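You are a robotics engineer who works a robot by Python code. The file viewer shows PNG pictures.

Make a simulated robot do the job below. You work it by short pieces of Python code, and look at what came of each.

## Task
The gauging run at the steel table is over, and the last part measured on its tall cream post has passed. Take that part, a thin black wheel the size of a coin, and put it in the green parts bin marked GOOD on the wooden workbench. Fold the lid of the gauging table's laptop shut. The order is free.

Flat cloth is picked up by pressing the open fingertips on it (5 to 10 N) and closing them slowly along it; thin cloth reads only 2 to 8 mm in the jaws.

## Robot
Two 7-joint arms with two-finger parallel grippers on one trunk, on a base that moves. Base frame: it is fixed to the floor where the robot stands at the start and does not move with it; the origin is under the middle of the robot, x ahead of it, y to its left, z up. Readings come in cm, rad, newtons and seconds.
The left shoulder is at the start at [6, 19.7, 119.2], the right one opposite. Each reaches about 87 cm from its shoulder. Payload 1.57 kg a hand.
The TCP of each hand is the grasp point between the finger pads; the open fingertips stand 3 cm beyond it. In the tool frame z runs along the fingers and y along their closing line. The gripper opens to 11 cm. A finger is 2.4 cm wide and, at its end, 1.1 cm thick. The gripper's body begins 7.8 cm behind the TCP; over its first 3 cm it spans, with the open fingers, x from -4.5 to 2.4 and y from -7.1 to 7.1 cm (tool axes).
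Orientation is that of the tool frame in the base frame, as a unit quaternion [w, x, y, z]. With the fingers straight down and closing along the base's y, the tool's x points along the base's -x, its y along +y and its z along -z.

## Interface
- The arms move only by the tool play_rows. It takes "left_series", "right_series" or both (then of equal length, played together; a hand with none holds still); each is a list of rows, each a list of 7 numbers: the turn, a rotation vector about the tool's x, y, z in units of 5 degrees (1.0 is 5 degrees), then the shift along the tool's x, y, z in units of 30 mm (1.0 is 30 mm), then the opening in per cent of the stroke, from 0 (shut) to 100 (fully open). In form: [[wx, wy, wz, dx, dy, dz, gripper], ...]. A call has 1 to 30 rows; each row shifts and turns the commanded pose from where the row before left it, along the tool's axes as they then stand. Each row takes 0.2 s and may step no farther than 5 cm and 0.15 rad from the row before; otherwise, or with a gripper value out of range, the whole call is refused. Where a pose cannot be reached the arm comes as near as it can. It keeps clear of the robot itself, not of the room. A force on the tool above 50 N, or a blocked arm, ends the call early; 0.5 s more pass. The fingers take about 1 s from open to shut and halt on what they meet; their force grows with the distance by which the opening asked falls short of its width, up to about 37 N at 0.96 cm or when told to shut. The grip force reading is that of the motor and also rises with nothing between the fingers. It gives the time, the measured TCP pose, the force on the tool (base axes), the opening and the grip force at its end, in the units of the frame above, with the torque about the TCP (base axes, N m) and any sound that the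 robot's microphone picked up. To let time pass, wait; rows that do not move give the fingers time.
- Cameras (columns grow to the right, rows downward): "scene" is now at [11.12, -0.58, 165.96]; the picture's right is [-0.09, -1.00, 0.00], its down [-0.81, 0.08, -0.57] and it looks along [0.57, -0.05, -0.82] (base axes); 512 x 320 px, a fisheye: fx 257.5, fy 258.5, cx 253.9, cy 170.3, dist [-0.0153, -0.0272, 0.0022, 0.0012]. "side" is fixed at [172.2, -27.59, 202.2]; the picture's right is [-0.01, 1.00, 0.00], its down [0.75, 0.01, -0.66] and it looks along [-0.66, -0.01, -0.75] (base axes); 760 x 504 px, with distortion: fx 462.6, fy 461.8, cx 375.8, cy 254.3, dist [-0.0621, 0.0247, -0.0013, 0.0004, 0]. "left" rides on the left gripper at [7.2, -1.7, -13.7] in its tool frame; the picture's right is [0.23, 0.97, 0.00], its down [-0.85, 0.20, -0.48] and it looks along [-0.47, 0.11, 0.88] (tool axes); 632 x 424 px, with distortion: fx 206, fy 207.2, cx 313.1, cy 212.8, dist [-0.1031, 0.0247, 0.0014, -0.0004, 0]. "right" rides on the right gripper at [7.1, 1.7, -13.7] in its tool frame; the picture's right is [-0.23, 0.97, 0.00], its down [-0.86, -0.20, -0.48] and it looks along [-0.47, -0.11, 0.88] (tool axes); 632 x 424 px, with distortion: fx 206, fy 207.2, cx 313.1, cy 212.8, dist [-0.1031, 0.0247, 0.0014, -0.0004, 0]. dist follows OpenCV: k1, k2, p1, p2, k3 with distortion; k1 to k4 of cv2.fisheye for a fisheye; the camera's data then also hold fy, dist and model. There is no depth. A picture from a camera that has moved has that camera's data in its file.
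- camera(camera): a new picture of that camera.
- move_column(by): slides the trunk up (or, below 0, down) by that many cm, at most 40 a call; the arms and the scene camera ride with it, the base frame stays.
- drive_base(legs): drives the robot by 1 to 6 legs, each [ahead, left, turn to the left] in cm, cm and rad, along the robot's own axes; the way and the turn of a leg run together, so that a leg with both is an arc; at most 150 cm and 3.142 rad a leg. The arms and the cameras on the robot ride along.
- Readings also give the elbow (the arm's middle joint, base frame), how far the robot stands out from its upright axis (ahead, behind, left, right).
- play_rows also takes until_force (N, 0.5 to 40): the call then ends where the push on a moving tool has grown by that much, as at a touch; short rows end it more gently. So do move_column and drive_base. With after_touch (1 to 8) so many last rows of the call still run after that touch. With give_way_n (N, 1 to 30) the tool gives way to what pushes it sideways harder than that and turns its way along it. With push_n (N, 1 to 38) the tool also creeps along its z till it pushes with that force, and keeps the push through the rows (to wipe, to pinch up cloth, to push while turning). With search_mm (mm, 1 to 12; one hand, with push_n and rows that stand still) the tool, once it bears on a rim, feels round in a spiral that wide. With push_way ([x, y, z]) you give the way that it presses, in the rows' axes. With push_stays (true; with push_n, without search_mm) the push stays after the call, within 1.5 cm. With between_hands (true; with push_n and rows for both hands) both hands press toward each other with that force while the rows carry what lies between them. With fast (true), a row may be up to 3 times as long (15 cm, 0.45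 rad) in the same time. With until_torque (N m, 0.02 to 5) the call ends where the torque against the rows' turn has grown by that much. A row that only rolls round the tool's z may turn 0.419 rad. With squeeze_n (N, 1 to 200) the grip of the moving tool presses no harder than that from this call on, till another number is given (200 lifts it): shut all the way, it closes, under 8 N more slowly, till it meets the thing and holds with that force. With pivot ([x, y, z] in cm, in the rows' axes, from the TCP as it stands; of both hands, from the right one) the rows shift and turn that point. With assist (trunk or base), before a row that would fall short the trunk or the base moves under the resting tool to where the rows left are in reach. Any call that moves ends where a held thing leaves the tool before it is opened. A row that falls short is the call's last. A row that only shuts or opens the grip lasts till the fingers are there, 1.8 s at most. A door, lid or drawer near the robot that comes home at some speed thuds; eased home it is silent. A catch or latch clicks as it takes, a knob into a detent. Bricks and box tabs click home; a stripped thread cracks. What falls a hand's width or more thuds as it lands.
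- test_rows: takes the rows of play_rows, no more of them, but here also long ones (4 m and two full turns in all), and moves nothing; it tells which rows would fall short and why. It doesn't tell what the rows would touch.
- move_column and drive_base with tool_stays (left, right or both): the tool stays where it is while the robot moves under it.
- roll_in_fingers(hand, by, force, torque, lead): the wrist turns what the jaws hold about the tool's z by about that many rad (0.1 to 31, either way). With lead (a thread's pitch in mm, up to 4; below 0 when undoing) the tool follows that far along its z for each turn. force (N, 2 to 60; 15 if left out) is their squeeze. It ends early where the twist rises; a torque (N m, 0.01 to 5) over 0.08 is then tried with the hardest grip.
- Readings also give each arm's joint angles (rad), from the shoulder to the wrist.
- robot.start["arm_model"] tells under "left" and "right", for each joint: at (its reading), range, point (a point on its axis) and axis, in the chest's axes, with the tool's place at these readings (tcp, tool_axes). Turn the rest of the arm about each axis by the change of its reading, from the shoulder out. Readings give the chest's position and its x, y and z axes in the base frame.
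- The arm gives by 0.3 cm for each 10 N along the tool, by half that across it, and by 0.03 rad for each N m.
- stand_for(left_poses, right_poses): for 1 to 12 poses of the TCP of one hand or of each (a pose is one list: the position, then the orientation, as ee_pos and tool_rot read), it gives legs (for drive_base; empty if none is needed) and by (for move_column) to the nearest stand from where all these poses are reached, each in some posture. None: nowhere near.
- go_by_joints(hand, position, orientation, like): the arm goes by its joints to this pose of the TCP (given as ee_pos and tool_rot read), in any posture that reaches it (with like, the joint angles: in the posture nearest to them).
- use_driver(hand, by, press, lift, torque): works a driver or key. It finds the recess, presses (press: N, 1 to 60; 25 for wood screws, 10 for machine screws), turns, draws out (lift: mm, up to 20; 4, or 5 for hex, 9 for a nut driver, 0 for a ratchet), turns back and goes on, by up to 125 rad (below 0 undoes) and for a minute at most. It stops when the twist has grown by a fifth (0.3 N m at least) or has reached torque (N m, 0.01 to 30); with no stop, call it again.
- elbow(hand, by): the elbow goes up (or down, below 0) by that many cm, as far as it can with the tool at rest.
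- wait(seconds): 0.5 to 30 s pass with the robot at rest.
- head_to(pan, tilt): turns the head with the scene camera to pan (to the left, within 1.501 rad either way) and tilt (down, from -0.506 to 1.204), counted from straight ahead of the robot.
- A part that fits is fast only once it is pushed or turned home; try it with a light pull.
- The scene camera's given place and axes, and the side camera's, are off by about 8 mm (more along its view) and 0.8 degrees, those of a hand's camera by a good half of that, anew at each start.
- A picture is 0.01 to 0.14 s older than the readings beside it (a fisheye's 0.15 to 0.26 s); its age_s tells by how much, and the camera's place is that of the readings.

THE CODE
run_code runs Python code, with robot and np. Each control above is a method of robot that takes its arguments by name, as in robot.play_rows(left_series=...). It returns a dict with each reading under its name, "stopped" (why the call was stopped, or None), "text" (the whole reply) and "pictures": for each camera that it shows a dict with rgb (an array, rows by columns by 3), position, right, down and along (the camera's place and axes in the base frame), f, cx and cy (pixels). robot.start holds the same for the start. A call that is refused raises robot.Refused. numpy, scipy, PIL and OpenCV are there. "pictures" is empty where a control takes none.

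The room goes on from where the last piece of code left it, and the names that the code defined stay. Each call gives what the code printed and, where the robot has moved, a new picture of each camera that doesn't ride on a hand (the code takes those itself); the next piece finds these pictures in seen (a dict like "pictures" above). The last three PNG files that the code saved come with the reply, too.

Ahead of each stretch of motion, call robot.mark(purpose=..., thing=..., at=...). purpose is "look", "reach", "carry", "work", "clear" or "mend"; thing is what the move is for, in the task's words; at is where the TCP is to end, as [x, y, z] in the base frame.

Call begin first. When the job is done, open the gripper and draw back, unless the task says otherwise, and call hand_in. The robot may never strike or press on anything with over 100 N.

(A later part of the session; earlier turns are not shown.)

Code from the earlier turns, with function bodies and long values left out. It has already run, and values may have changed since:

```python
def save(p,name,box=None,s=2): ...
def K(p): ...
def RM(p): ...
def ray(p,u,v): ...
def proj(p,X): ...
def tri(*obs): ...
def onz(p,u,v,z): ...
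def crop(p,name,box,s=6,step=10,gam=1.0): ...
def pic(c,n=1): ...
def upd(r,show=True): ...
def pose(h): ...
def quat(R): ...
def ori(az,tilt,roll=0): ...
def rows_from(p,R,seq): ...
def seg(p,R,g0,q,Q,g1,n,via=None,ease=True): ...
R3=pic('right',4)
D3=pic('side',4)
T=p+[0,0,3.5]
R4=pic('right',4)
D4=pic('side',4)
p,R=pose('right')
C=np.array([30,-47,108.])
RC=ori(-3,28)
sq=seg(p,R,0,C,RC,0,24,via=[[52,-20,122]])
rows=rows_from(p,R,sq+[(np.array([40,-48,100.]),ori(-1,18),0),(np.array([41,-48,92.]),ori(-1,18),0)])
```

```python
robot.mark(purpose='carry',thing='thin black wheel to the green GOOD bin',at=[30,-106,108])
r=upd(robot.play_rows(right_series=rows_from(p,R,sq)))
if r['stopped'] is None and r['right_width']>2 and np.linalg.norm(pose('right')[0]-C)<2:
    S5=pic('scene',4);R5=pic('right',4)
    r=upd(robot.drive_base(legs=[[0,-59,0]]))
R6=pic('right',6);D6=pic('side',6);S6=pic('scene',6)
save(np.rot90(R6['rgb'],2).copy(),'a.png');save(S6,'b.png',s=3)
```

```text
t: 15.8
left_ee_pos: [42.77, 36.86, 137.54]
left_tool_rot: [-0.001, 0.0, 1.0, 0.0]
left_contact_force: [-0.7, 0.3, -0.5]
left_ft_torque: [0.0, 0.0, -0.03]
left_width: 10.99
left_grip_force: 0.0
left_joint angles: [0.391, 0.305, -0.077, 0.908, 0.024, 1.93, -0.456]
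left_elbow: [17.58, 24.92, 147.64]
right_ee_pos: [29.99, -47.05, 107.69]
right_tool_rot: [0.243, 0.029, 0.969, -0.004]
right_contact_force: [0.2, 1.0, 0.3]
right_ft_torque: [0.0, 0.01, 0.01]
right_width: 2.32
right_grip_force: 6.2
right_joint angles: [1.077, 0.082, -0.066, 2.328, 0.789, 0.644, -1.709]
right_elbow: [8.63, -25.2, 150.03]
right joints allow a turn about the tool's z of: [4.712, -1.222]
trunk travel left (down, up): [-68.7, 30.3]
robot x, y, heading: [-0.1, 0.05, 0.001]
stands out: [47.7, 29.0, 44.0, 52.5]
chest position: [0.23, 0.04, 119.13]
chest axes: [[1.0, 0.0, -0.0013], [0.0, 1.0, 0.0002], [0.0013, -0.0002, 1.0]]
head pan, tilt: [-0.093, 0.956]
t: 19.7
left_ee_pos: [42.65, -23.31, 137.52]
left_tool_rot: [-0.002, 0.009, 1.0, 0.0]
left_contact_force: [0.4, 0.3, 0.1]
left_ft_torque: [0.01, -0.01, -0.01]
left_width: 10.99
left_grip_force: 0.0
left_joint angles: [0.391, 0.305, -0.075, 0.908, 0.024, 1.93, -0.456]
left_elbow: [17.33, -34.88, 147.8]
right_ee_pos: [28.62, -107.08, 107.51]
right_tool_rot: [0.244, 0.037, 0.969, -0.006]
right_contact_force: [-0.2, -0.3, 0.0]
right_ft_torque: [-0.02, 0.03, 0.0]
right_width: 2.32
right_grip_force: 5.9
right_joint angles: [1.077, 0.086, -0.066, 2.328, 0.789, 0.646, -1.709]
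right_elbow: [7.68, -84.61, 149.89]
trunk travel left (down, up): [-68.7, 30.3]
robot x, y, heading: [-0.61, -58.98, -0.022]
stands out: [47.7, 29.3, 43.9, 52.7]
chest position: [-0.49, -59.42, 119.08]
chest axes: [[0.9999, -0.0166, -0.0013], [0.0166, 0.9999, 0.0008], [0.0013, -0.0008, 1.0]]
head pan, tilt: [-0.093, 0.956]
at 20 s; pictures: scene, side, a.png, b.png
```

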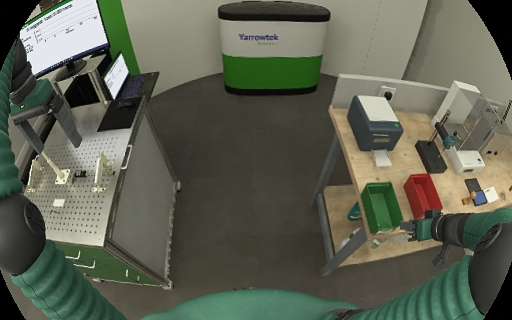

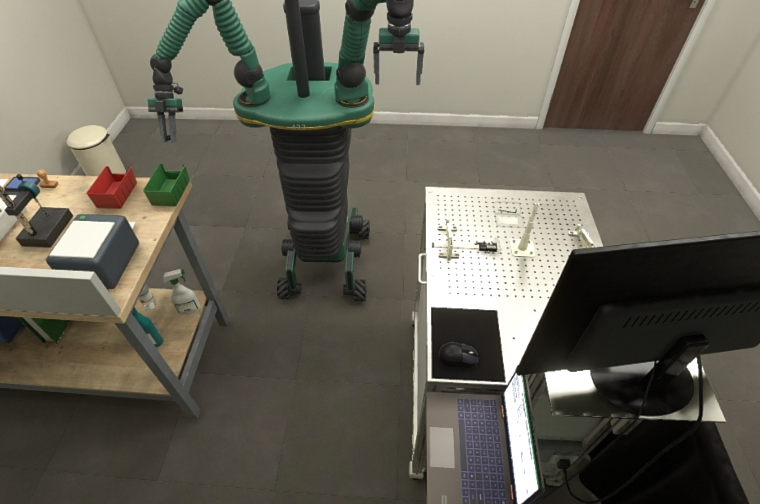

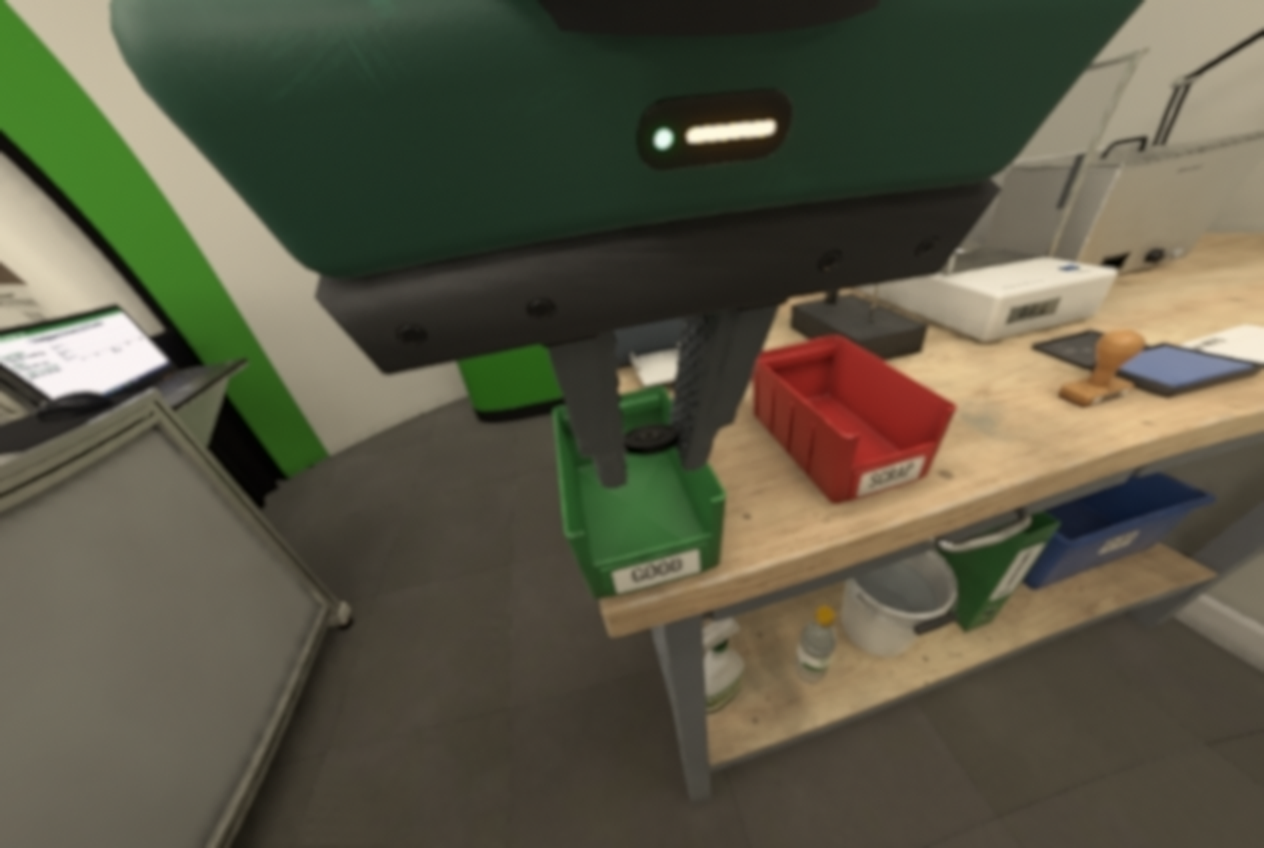

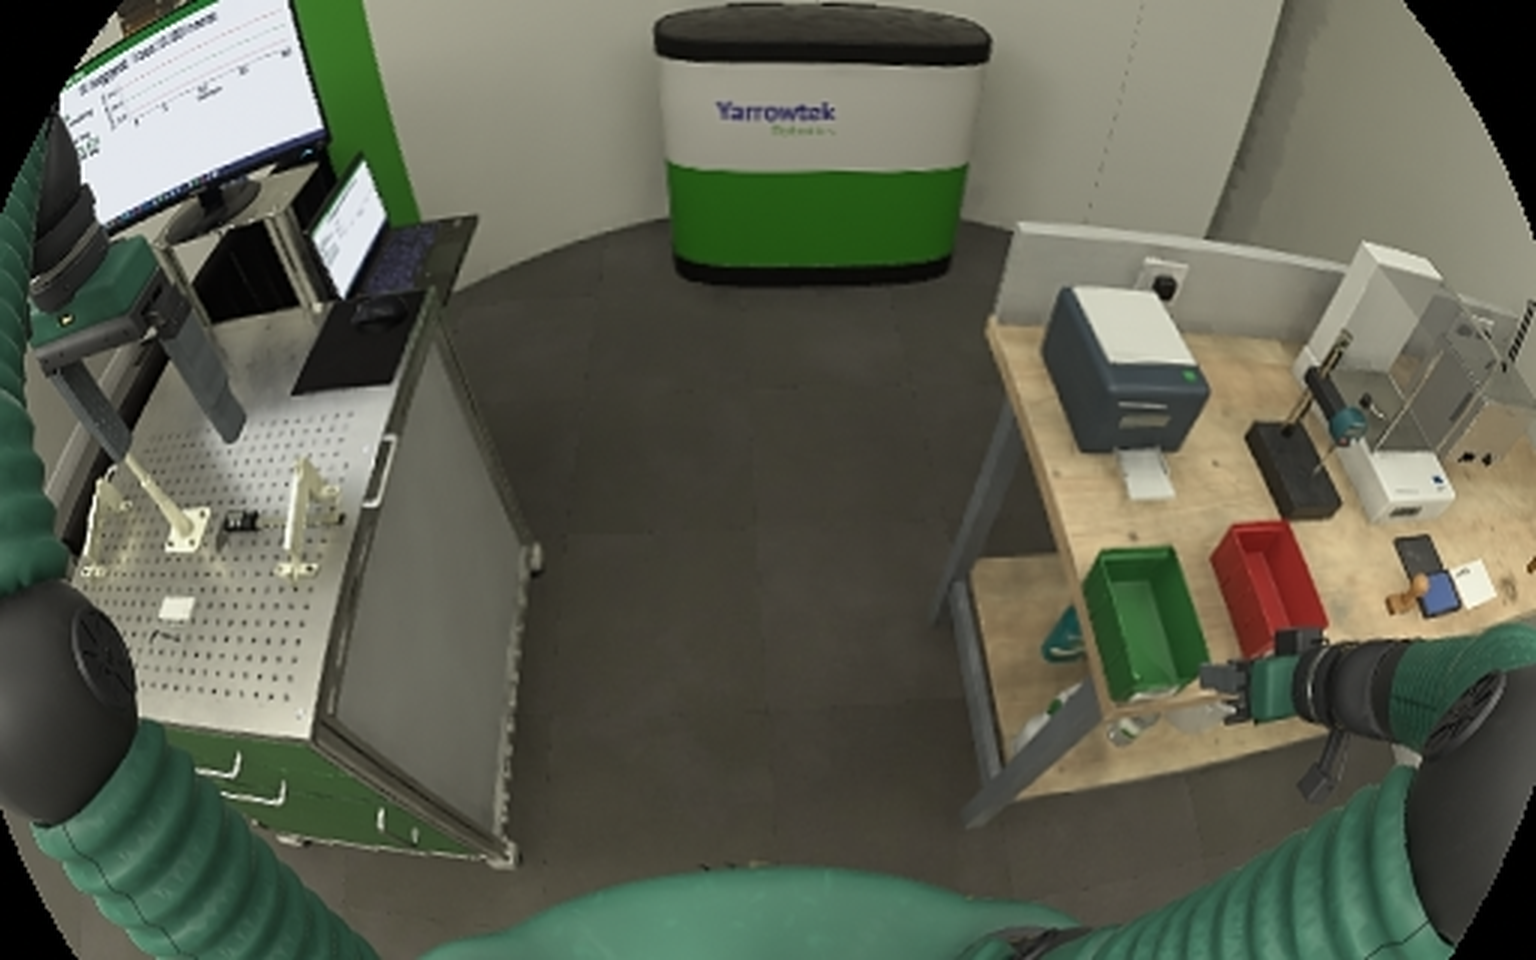

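```python
crop(R6,'a.png',(255,95,375,245),7,gam=.7)
crop(S6,'b.png',(350,170,430,250),12,gam=.7)
crop(D6,'c.png',(130,110,210,215),10,gam=.7)
p6,Q6=pose('right')
for sy in(-1,1):
    for x in (-1.2,1.2):
        X=p6+Q6.apply([x,sy*1.16,3]);X2=p6+Q6.apply([x,sy*(1.16+1.1),3]);print(sy,x,proj(D6,X),proj(D6,X2),proj(S6,X),proj(S6,X2))
```

```text
-1 -1.2 [159.929 139.171] [157.094 139.068] [409.232 217.626] [411.983 217.234]
-1 1.2 [163.247 138.458] [160.447 138.356] [409.243 225.702] [411.992 225.26 ]
1 -1.2 [165.921 139.391] [168.77  139.495] [403.265 218.454] [400.356 218.847]
1 1.2 [169.168 138.674] [171.982 138.777] [403.281 226.634] [400.374 227.075]
at 20 s; pictures: a.png, b.png, c.png
```

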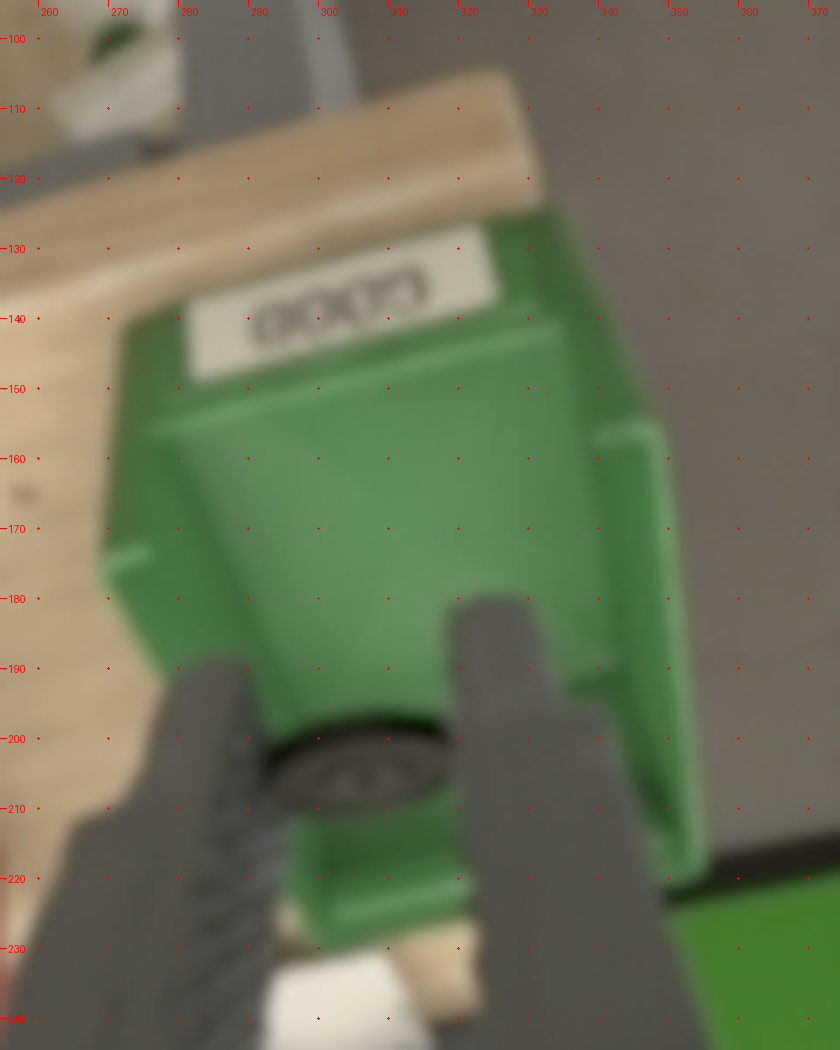

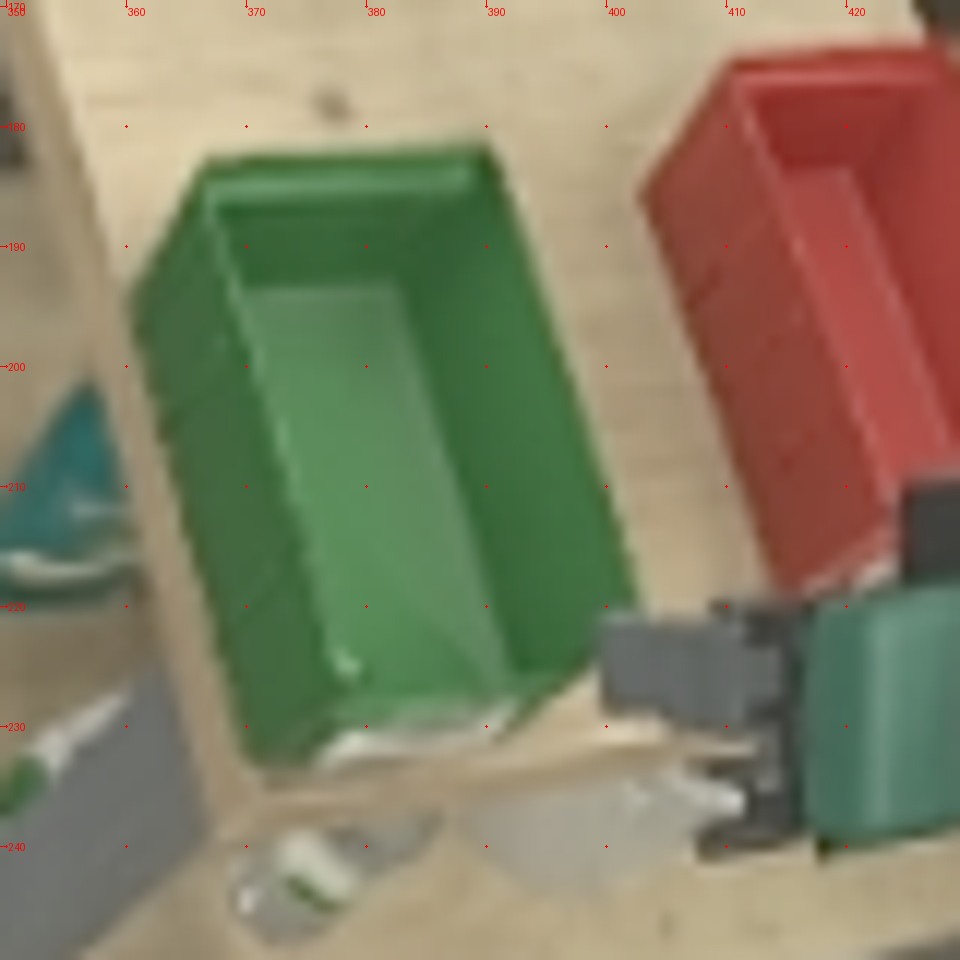

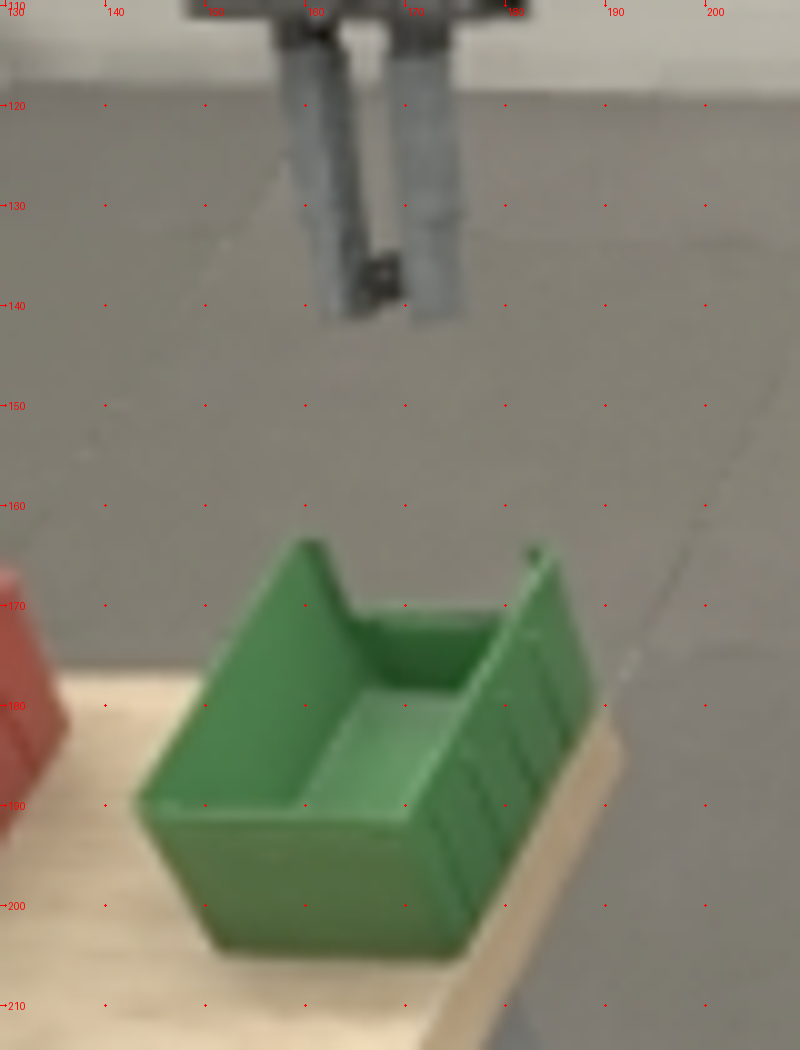

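```python
d=lambda u,v:(D6,u-3.5,v-2); s=lambda u,v:(S6,u+.8,v-2); h=lambda u,v:(R6,u+5.5,v-1.2)
print('rear top L',tri(d(170.5,191.5),s(366.3,182.8),h(356,220)))
print('rear top R',tri(d(143,190),s(390.3,181.5),h(299,231)))
print('front top L',tri(d(184.5,164),s(377.3,225),h(349,155)))
print('front top R',tri(d(158.8,163.5),h(269,175.5)))
print('front bot L',tri(d(189.3,180),s(370.3,234),h(334,123.5)))
print('rear bot L',tri(d(176,205.5),s(360,195)))
print('bench corner',tri(s(367.3,237),h(330.5,117.5),d(188.5,178)))
```

```text
rear top L (array([  49.605, -102.763,   97.407]), [0.3, 0.51, 0.22])
rear top R (array([  48.834, -113.185,   97.26 ]), [0.38, 0.38, 0.27])
front top L (array([  34.047, -102.091,   97.208]), [0.15, 0.27, 0.26])
front top R (array([  33.294, -112.41 ,   97.082]), [0.07, 0.07])
front bot L (array([  34.069, -102.631,   89.777]), [0.03, 0.14, 0.11])
rear bot L (array([  49.181, -103.135,   90.321]), [0.18, 0.18])
bench corner (array([  33.273, -102.541,   89.488]), [1.03, 0.4, 0.78])
at 20 s; pictures: none, as the robot has not moved
```

```python
p,R=pose('right')
B=np.array([41.2,-107.6,93.6]);RB=ori(-3,22)
robot.mark(purpose='carry',thing='thin black wheel into the green GOOD bin',at=[float(v) for v in B])
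sq=seg(p,R,0,B+[0,0,2],RB,0,9,via=[[40,-107.5,105]])
t=robot.test_rows(right_series=rows_from(p,R,sq+[(B,RB,0)]))['text'];print(t)
if 'every row' in t:
    r=upd(robot.play_rows(right_series=rows_from(p,R,sq)),False);print(r['stopped'],r['right_ee_pos'],r['right_contact_force'])
    if r['stopped'] is None:
        p,R=pose('right')
        r=upd(robot.play_rows(right_series=rows_from(p,R,seg(p,R,0,B,RB,0,4)),until_force=3))
R7=pic('right',6);D7=pic('side',6);S7=pic('scene',6)
save(np.rot90(R7['rgb'],2).copy(),'a.png');crop(S7,'b.png',(350,170,430,250),10,gam=.7)
crop(D7,'c.png',(130,130,210,215),10,gam=.7)
```

```text
every row is in reach
None [41.13, -107.3, 95.53] [-0.1, -0.4, 0.0]
t: 23.3
left_ee_pos: [42.83, -23.14, 137.5]
left_tool_rot: [-0.002, 0.008, 1.0, 0.0]
left_contact_force: [0.5, 0.0, -0.1]
left_ft_torque: [0.01, 0.01, 0.02]
left_width: 10.99
left_grip_force: 0.0
left_joint angles: [0.393, 0.304, -0.077, 0.909, 0.024, 1.93, -0.456]
left_elbow: [17.28, -34.63, 147.71]
right_ee_pos: [41.2, -107.61, 93.76]
right_tool_rot: [0.188, 0.026, 0.982, -0.004]
right_contact_force: [0.2, 0.1, -0.2]
right_ft_torque: [0.0, 0.0, 0.02]
right_width: 2.32
right_grip_force: 6.7
right_joint angles: [0.867, 0.635, 0.093, 2.021, 0.784, 0.293, -1.497]
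right_elbow: [18.99, -95.38, 142.18]
right joints allow a turn about the tool's z of: [4.887, -3.316]
trunk travel left (down, up): [-68.7, 30.3]
robot x, y, heading: [-0.61, -58.95, -0.02]
stands out: [47.7, 29.3, 43.9, 53.3]
chest position: [-0.3, -59.26, 119.1]
chest axes: [[0.9999, -0.0166, -0.0018], [0.0166, 0.9999, 0.0007], [0.0018, -0.0007, 1.0]]
head pan, tilt: [-0.093, 0.956]
at 23 s; pictures: scene, side, a.png, b.png, c.png
```

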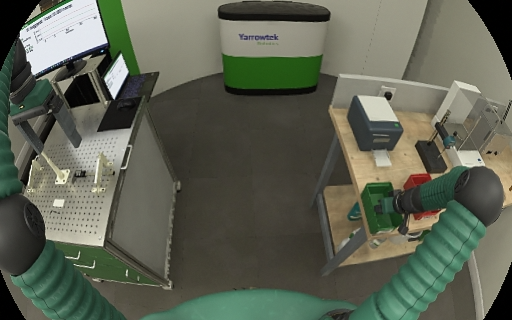

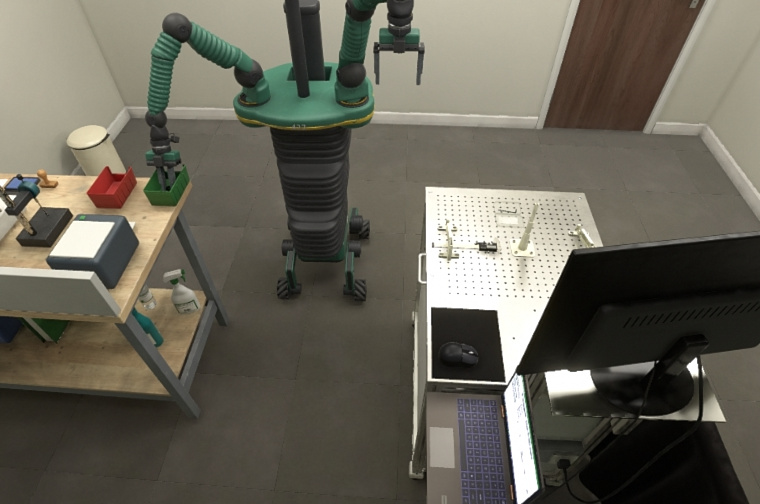

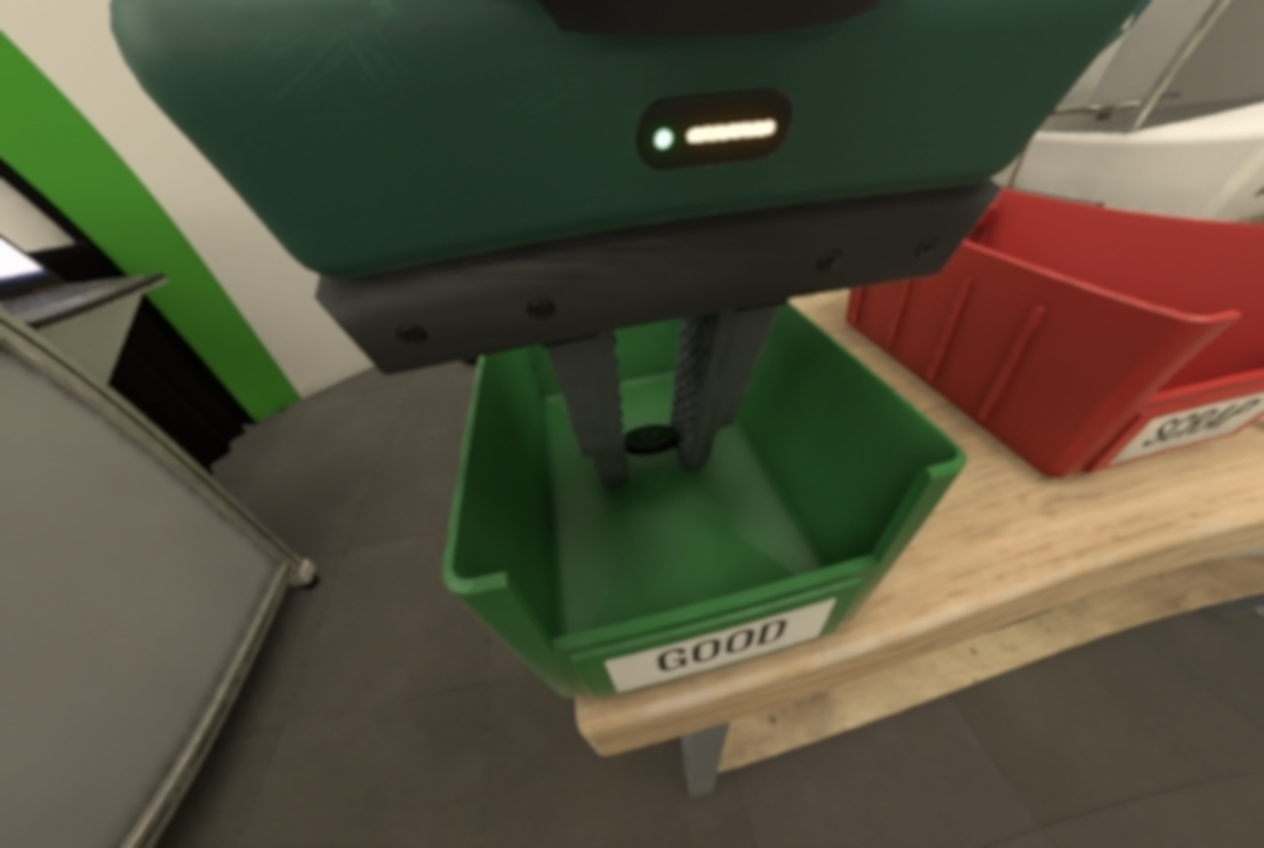

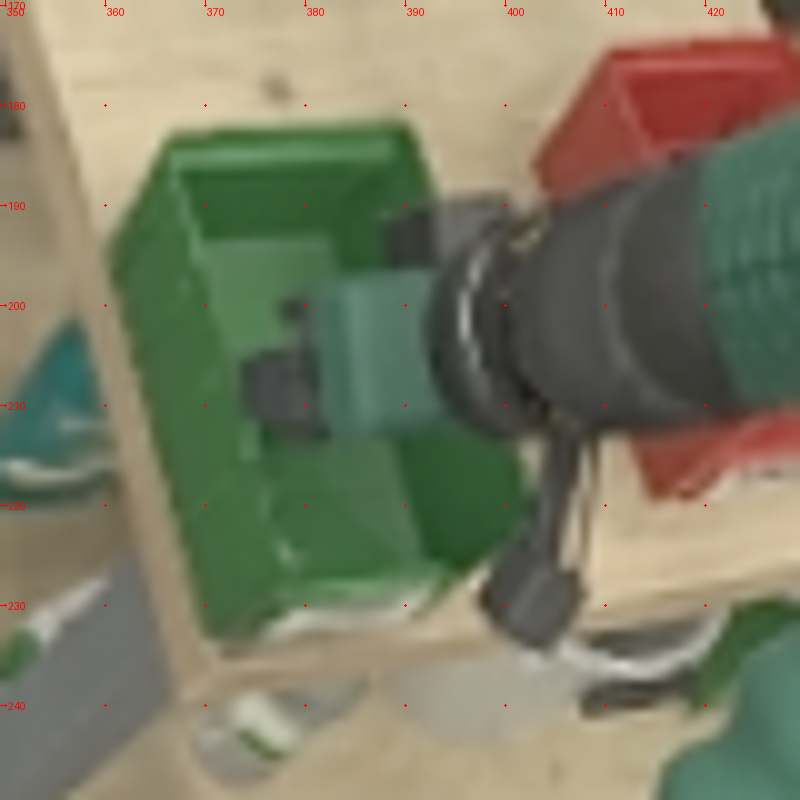

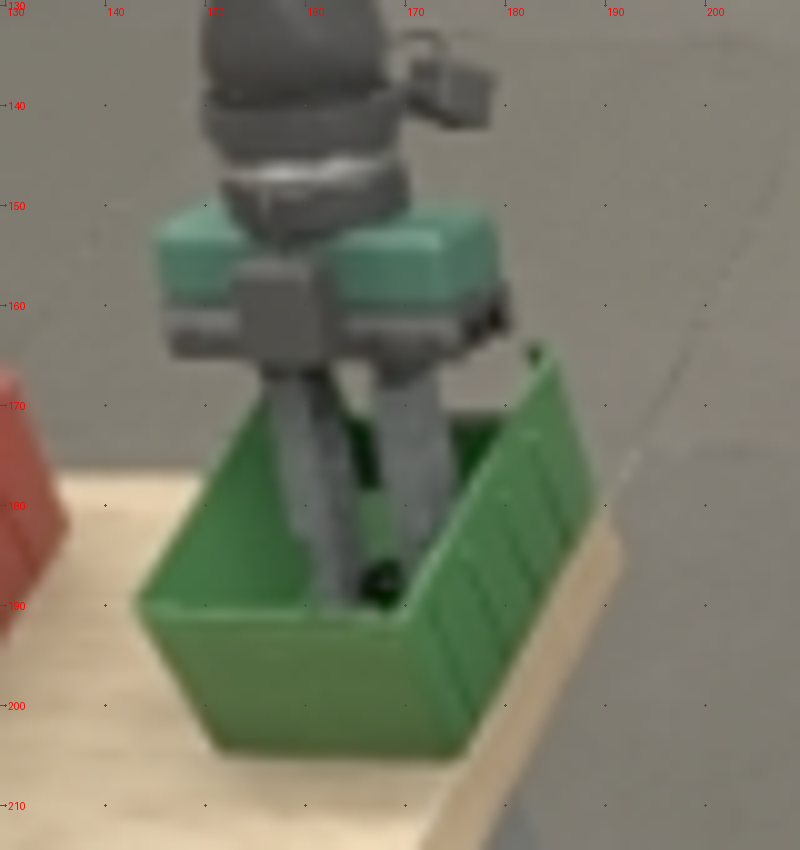

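```python
crop(S6,'a.png',(60,10,180,130),9,gam=.6)
crop(S5,'b.png',(180,0,290,110),9,gam=.6)
crop(D6,'c.png',(480,340,640,504),7,gam=.5)
```

```text
at 23 s; pictures: a.png, b.png, c.png
```

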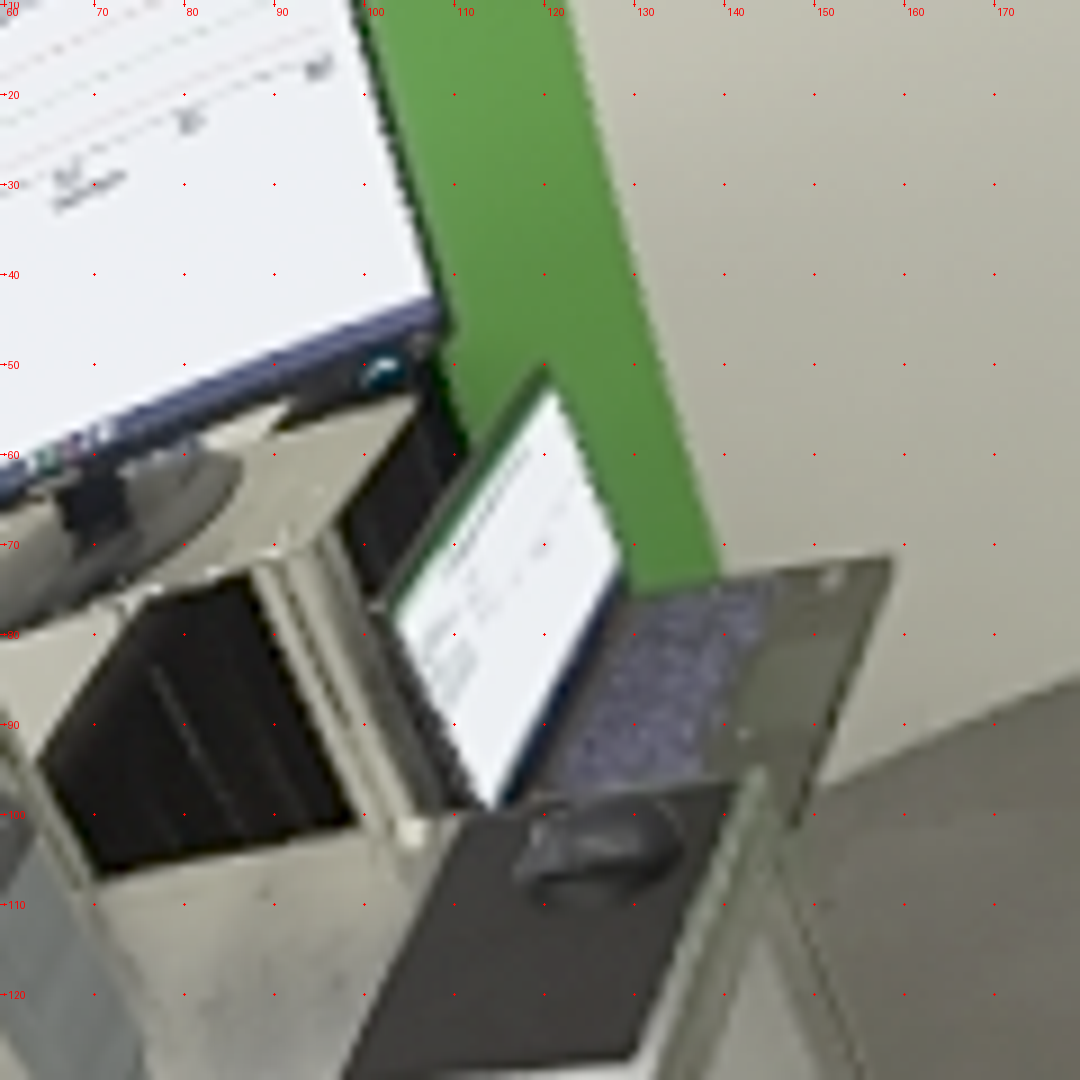

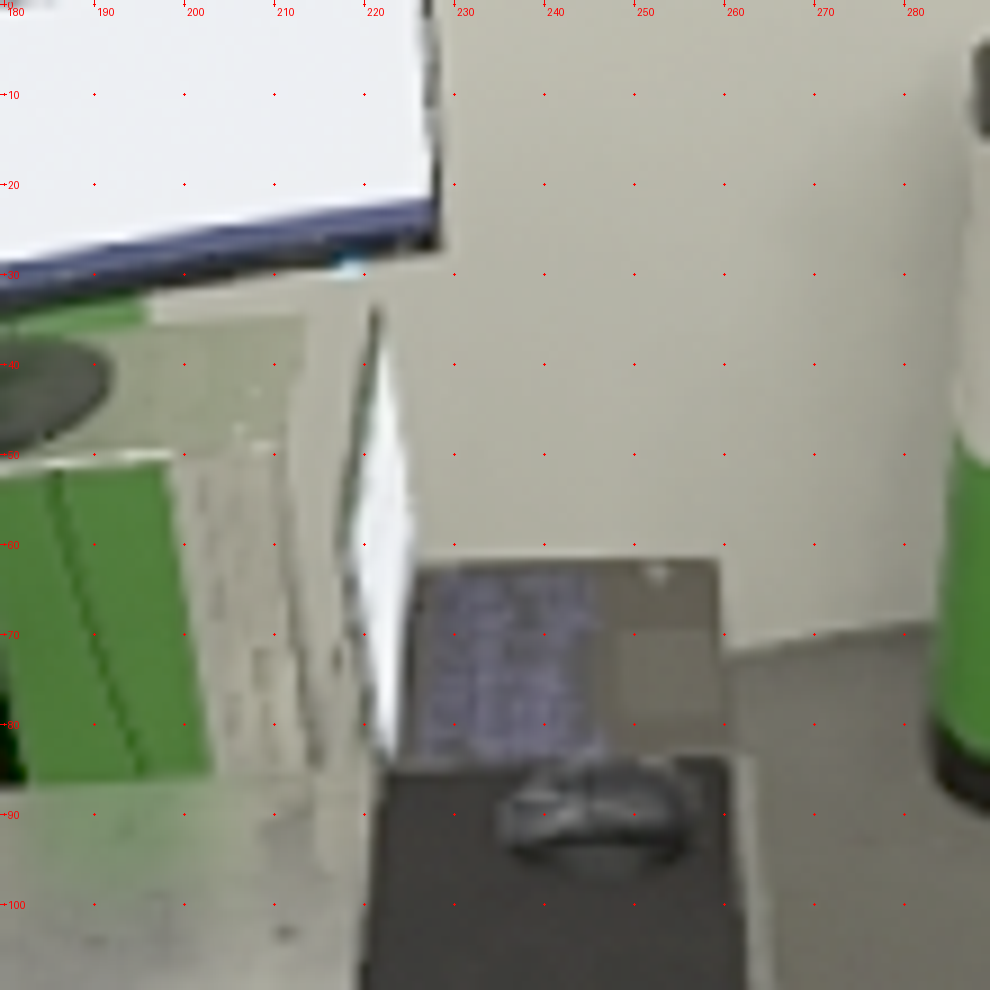

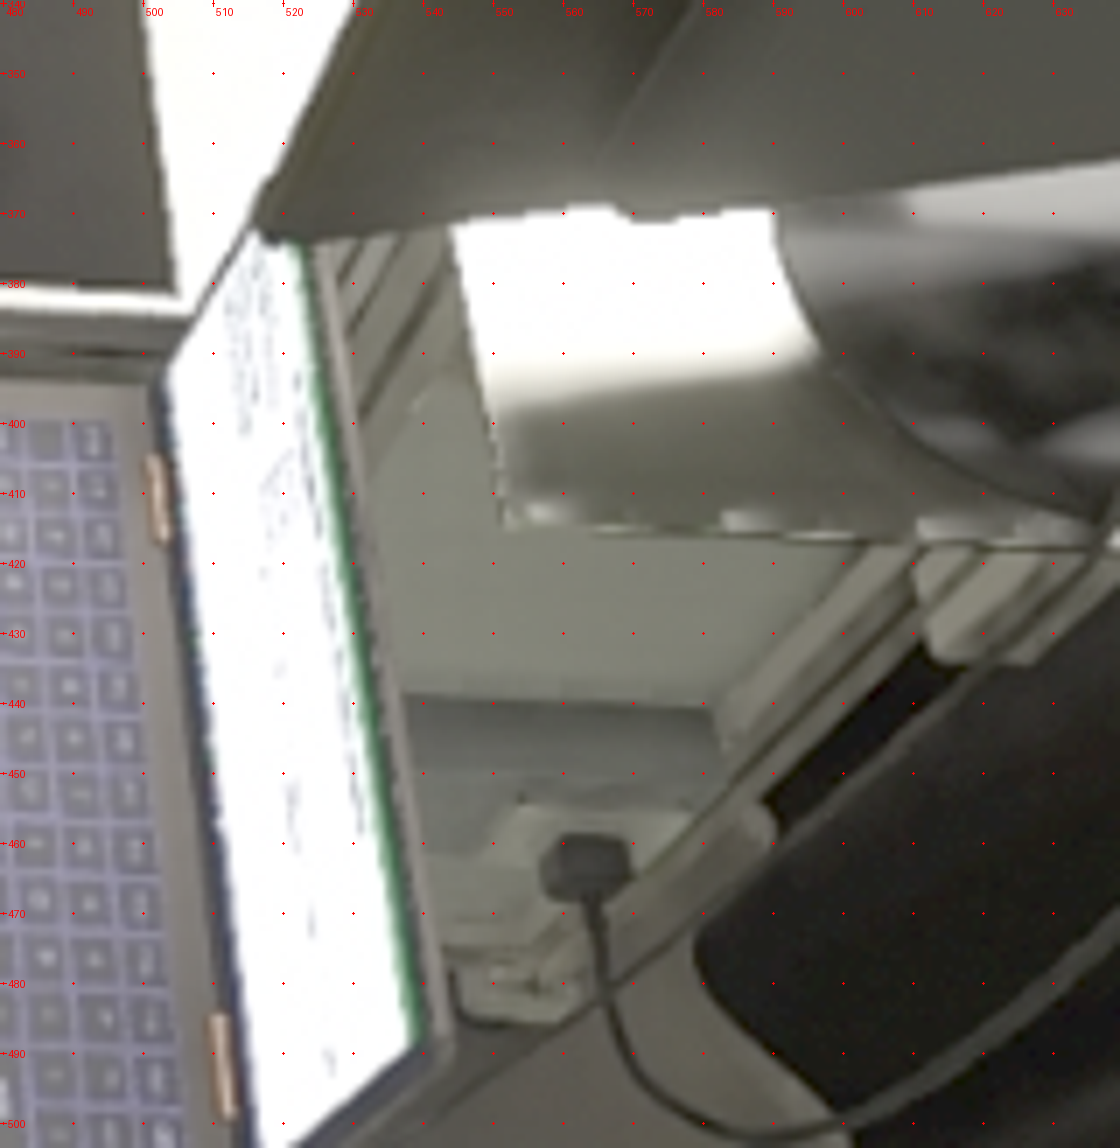

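```python
print('lid top far',tri((S6,119.8,50),(S5,221.4,33.5),(D6,542.5,489)))
print('lid top near',tri((S6,101.5,77),(S5,217.3,59.5)))
print('deck front far',tri((S6,158.7,71.3),(S5,259.3,61.7)))
print('sticker',tri((S6,152,73.6),(S5,252.5,63),(D6,443.7,500)))
print('deck rear far',tri((S6,129.5,75.7),(S5,225.7,62.3)))
print('monitor corner',tri((S6,109.7,48),(S5,228.6,27.4),(D6,516,374)))
print('shelf corner',tri((S6,106.3,53.3),(S5,213.5,34.5),(D6,552,414.5)))
print('table corner',tri((S6,144,94.7),(S5,262.5,83.5),(D6,426.7,380.6)))
print('counter',onz(S6,228,94,0),onz(S6,312,93,0), 'wall',onz(S6,152,97,0),onz(S6,185,83,0),onz(S6,220,73,0))
print('table foot',onz(S6,180,190,0),onz(S6,172,287,0),'bench feet',onz(S6,310,209,0),onz(S6,322,276,0))
print('backboard',tri((S6,339,75),(D6,94,272)))
print('handle',tri((S6,131.5,146),(D6,420,282)))
```

```text
lid top far (array([147.591,   4.545, 105.302]), [0.29, 0.14, 0.21])
lid top near (array([119.489,   6.398, 104.55 ]), [0.54, 0.54])
deck front far (array([146.692, -16.709,  85.054]), [0.16, 0.16])
sticker (array([144.901, -12.434,  85.356]), [0.27, 0.11, 0.27])
deck rear far (array([147.44 ,   3.429,  85.524]), [0.08, 0.08])
monitor corner (array([128.422,   0.316, 116.676]), [0.14, 0.11, 0.07])
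shelf corner (array([134.909,   7.7  , 110.944]), [0.68, 0.52, 0.29])
table corner (array([116.858, -14.945,  89.99 ]), [0.27, 0.28, 0.02])
counter [225.558 -56.892   0.   ] [ 219.399 -145.589    0.   ] wall [236.833  27.888   0.   ] [254.895  -8.676   0.   ] [267.746 -49.016   0.   ]
table foot [114.425 -14.39   -0.   ] [40.062 -9.631  0.   ] bench feet [  87.859 -109.95     0.   ] [  37.695 -108.185    0.   ]
backboard (array([  95.536, -105.27 ,  107.767]), [0.65, 0.65])
handle (array([ 83.022, -14.999,  88.767]), [0.07, 0.07])
at 23 s; pictures: none, as the robot has not moved
```

```python
robot.mark(purpose='clear',thing='thin black wheel in the green GOOD bin',at=[36,-80,120])
r=upd(robot.play_rows(right_series=[[0,0,0,0,0,0,33]]),False);print(r['stopped'],r['right_width'],r['right_contact_force'],[l for l in r['text'].split('\n') if 'sound' in l or 'heard' in l])
R8=pic('right',4)
crop(np.rot90(R8['rgb'],2).copy(),'a.png',(200,130,500,370),3,step=50,gam=.6)
p,R=pose('right')
H=np.array([36,-80,120.]);RH=ori(-2,15)
sq=seg(p,R,33,H,RH,33,13,via=[[38,-107.6,112],[37,-100,118]])
sq=[(a,b,33 if a[2]<104 else min(100,33+(a[2]-104)*5)) for a,b,c in sq]
print(np.array([[*a,c] for a,b,c in sq]),robot.test_rows(right_series=rows_from(p,R,sq))['text'])
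```

```text
None 3.61 [0.5, -0.3, 0.8] []
[[  40.882 -107.626   95.66    33.   ]
 [  40.389 -107.454   98.46    33.   ]
 [  39.8   -107.002  101.8     33.   ]
 [  39.18  -106.121  105.304   39.518]
 [  38.578 -104.682  108.662   56.31 ]
 [  38.027 -102.599  111.657   71.283]
 [  37.543  -99.855  114.163   83.814]
 [  37.131  -96.522  116.141   93.706]
 [  36.786  -92.765  117.617  100.   ]
 [  36.501  -88.854  118.659  100.   ]
 [  36.274  -85.143  119.35   100.   ]
 [  36.105  -82.047  119.776  100.   ]
 [  36.     -80.     120.     100.   ]] every row is in reach
at 24 s; pictures: scene, side, a.png
```

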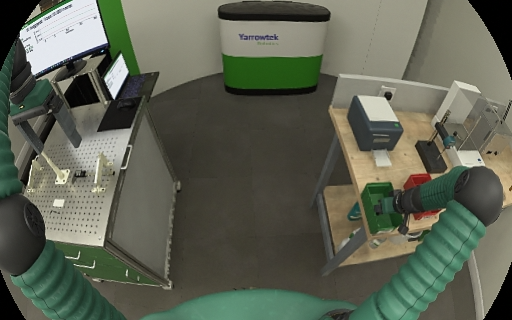

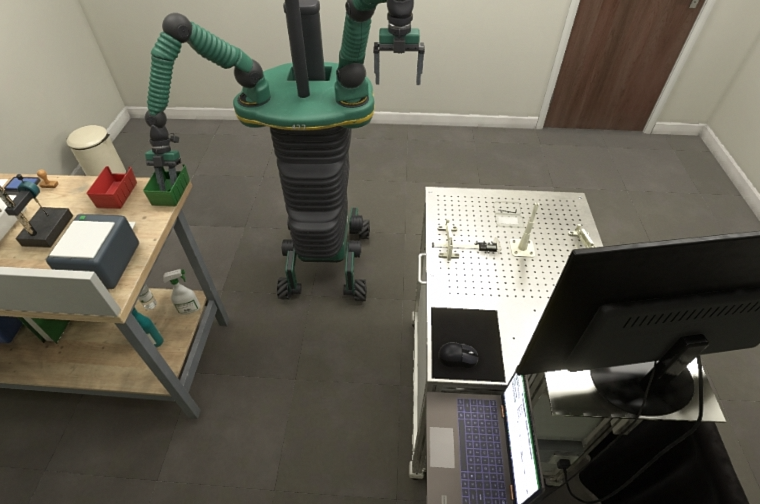

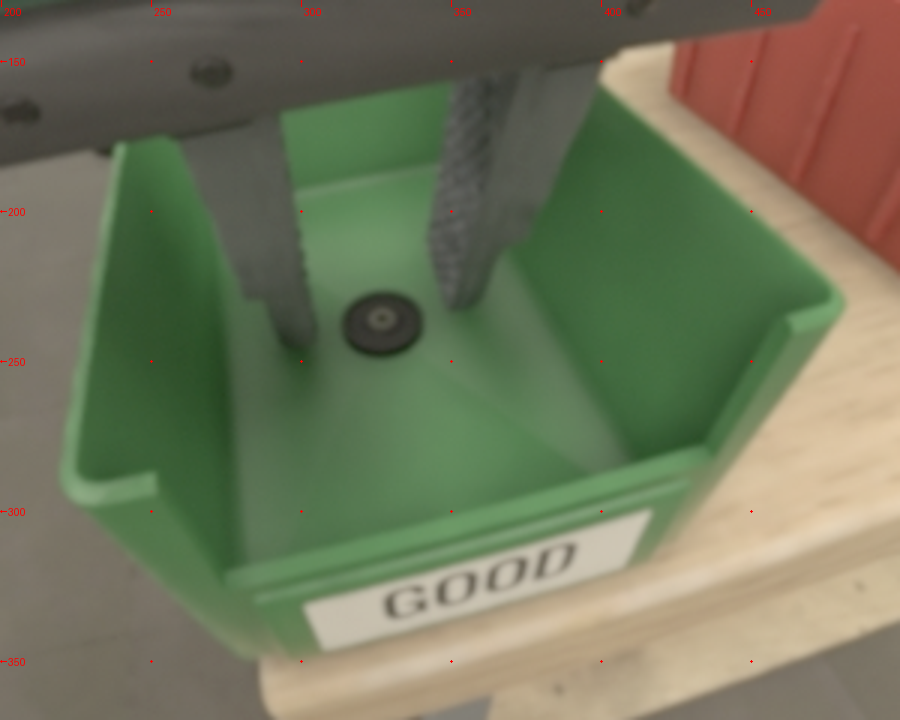

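```python
r=upd(robot.play_rows(right_series=rows_from(p,R,sq)))
S9=pic('scene',4);save(S9,'a.png',s=2.5)
```

```text
t: 27.6
left_ee_pos: [42.77, -23.01, 137.47]
left_tool_rot: [-0.002, 0.008, 1.0, -0.001]
left_contact_force: [0.3, -0.7, 0.5]
left_ft_torque: [0.0, -0.01, 0.01]
left_width: 10.99
left_grip_force: 0.0
left_joint angles: [0.391, 0.305, -0.077, 0.909, 0.024, 1.929, -0.456]
left_elbow: [17.5, -34.72, 147.71]
right_ee_pos: [35.95, -79.94, 119.73]
right_tool_rot: [0.132, 0.018, 0.991, -0.002]
right_contact_force: [0.0, 0.9, 0.4]
right_ft_torque: [0.02, -0.02, -0.01]
right_width: 10.99
right_grip_force: 0.0
right_joint angles: [0.049, -0.314, 0.033, 2.21, 0.012, 0.979, -0.003]
right_elbow: [-1.15, -78.54, 149.82]
right joints allow a turn about the tool's z of: [2.967, -2.967]
trunk travel left (down, up): [-68.7, 30.3]
robot x, y, heading: [-0.61, -58.95, -0.02]
stands out: [47.7, 29.3, 44.1, 29.0]
chest position: [-0.36, -59.21, 119.16]
chest axes: [[0.9999, -0.0166, -0.0013], [0.0166, 0.9999, -0.0004], [0.0013, 0.0004, 1.0]]
head pan, tilt: [-0.093, 0.956]
at 28 s; pictures: scene, side, a.png
```

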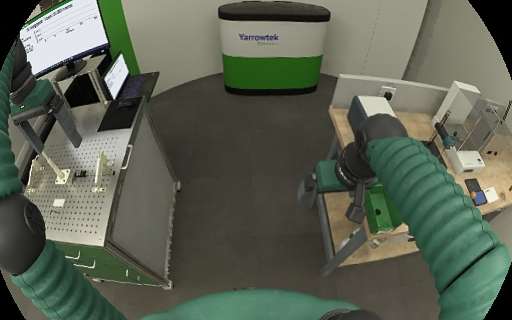

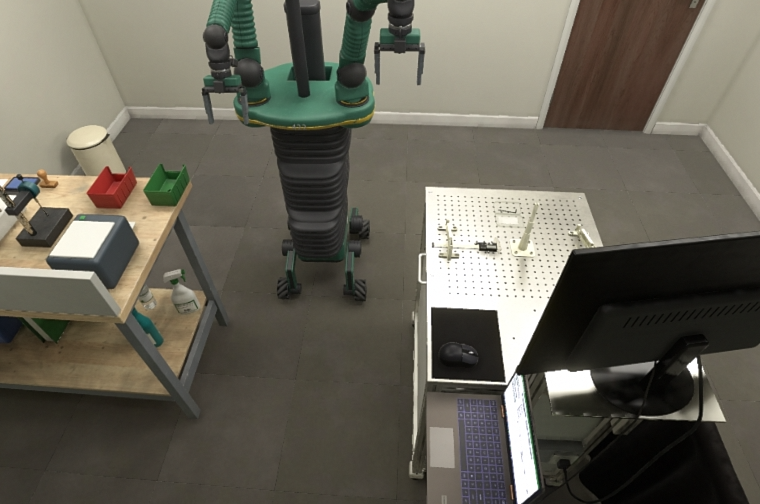

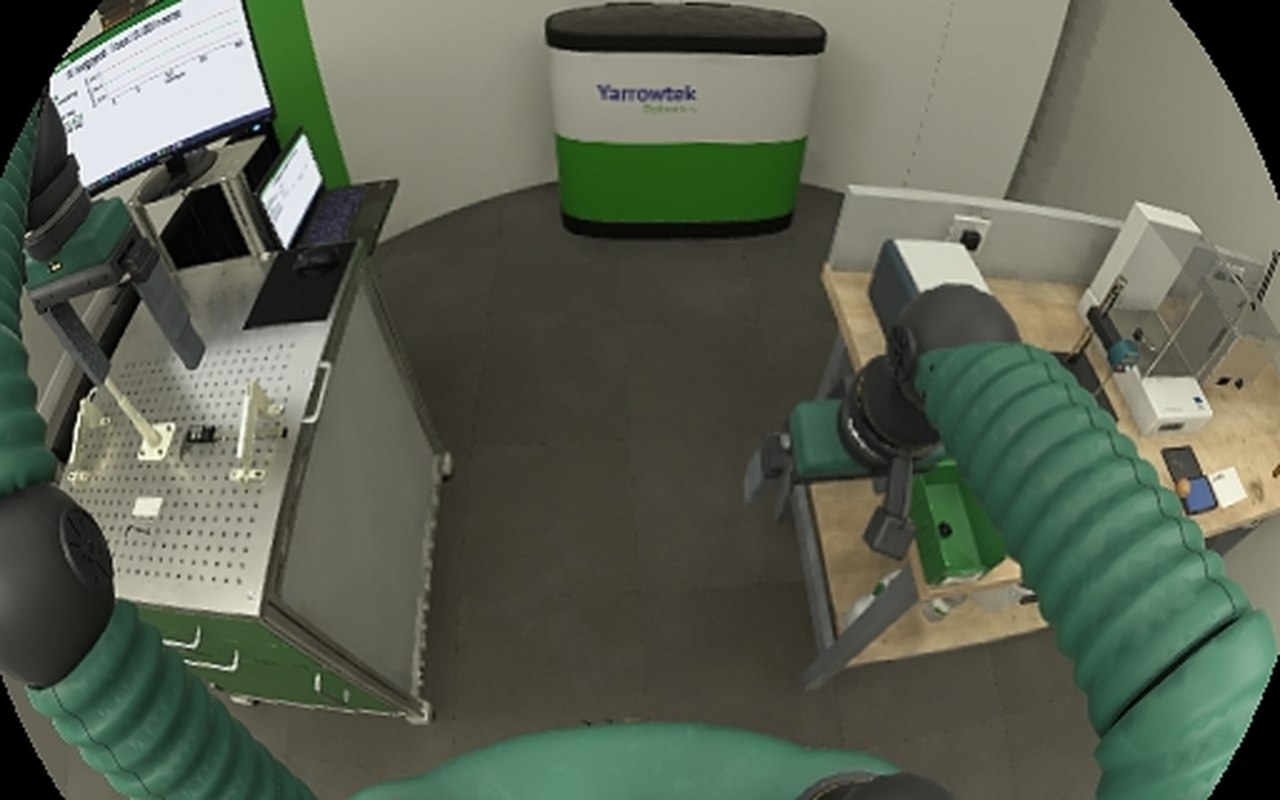

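```python
robot.mark(purpose='reach',thing='laptop lid',at=[142,7,106])
r=upd(robot.drive_base(legs=[[134,0,0]]))
if r['stopped'] is None:
    r=upd(robot.head_to(pan=1.45,tilt=0.9),False)
S10=pic('scene',6);D10=pic('side',6);L10=pic('left',6)
save(S10,'a.png',s=3);save(L10,'b.png')
```

```text
t: 34.5
left_ee_pos: [178.14, -27.92, 137.49]
left_tool_rot: [-0.001, 0.02, 1.0, -0.002]
left_contact_force: [-0.1, -0.1, -0.8]
left_ft_torque: [0.01, -0.03, 0.02]
left_width: 10.99
left_grip_force: 0.1
left_joint angles: [0.393, 0.304, -0.077, 0.911, 0.024, 1.929, -0.456]
left_elbow: [152.8, -39.26, 147.77]
right_ee_pos: [169.87, -84.54, 119.71]
right_tool_rot: [0.134, 0.03, 0.991, -0.005]
right_contact_force: [0.5, 0.3, 0.2]
right_ft_torque: [-0.03, 0.01, -0.03]
right_width: 10.99
right_grip_force: 0.0
right_joint angles: [0.051, -0.318, 0.033, 2.213, 0.01, 0.977, -0.002]
right_elbow: [132.96, -82.27, 150.01]
trunk travel left (down, up): [-68.8, 30.2]
robot x, y, heading: [133.79, -63.0, -0.039]
stands out: [47.5, 32.7, 44.1, 29.2]
chest position: [134.13, -63.11, 119.2]
chest axes: [[0.9992, -0.0403, -0.0006], [0.0403, 0.9992, -0.0006], [0.0007, 0.0006, 1.0]]
head pan, tilt: [-0.093, 0.956]
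at 36 s; pictures: scene, side, a.png, b.png
```

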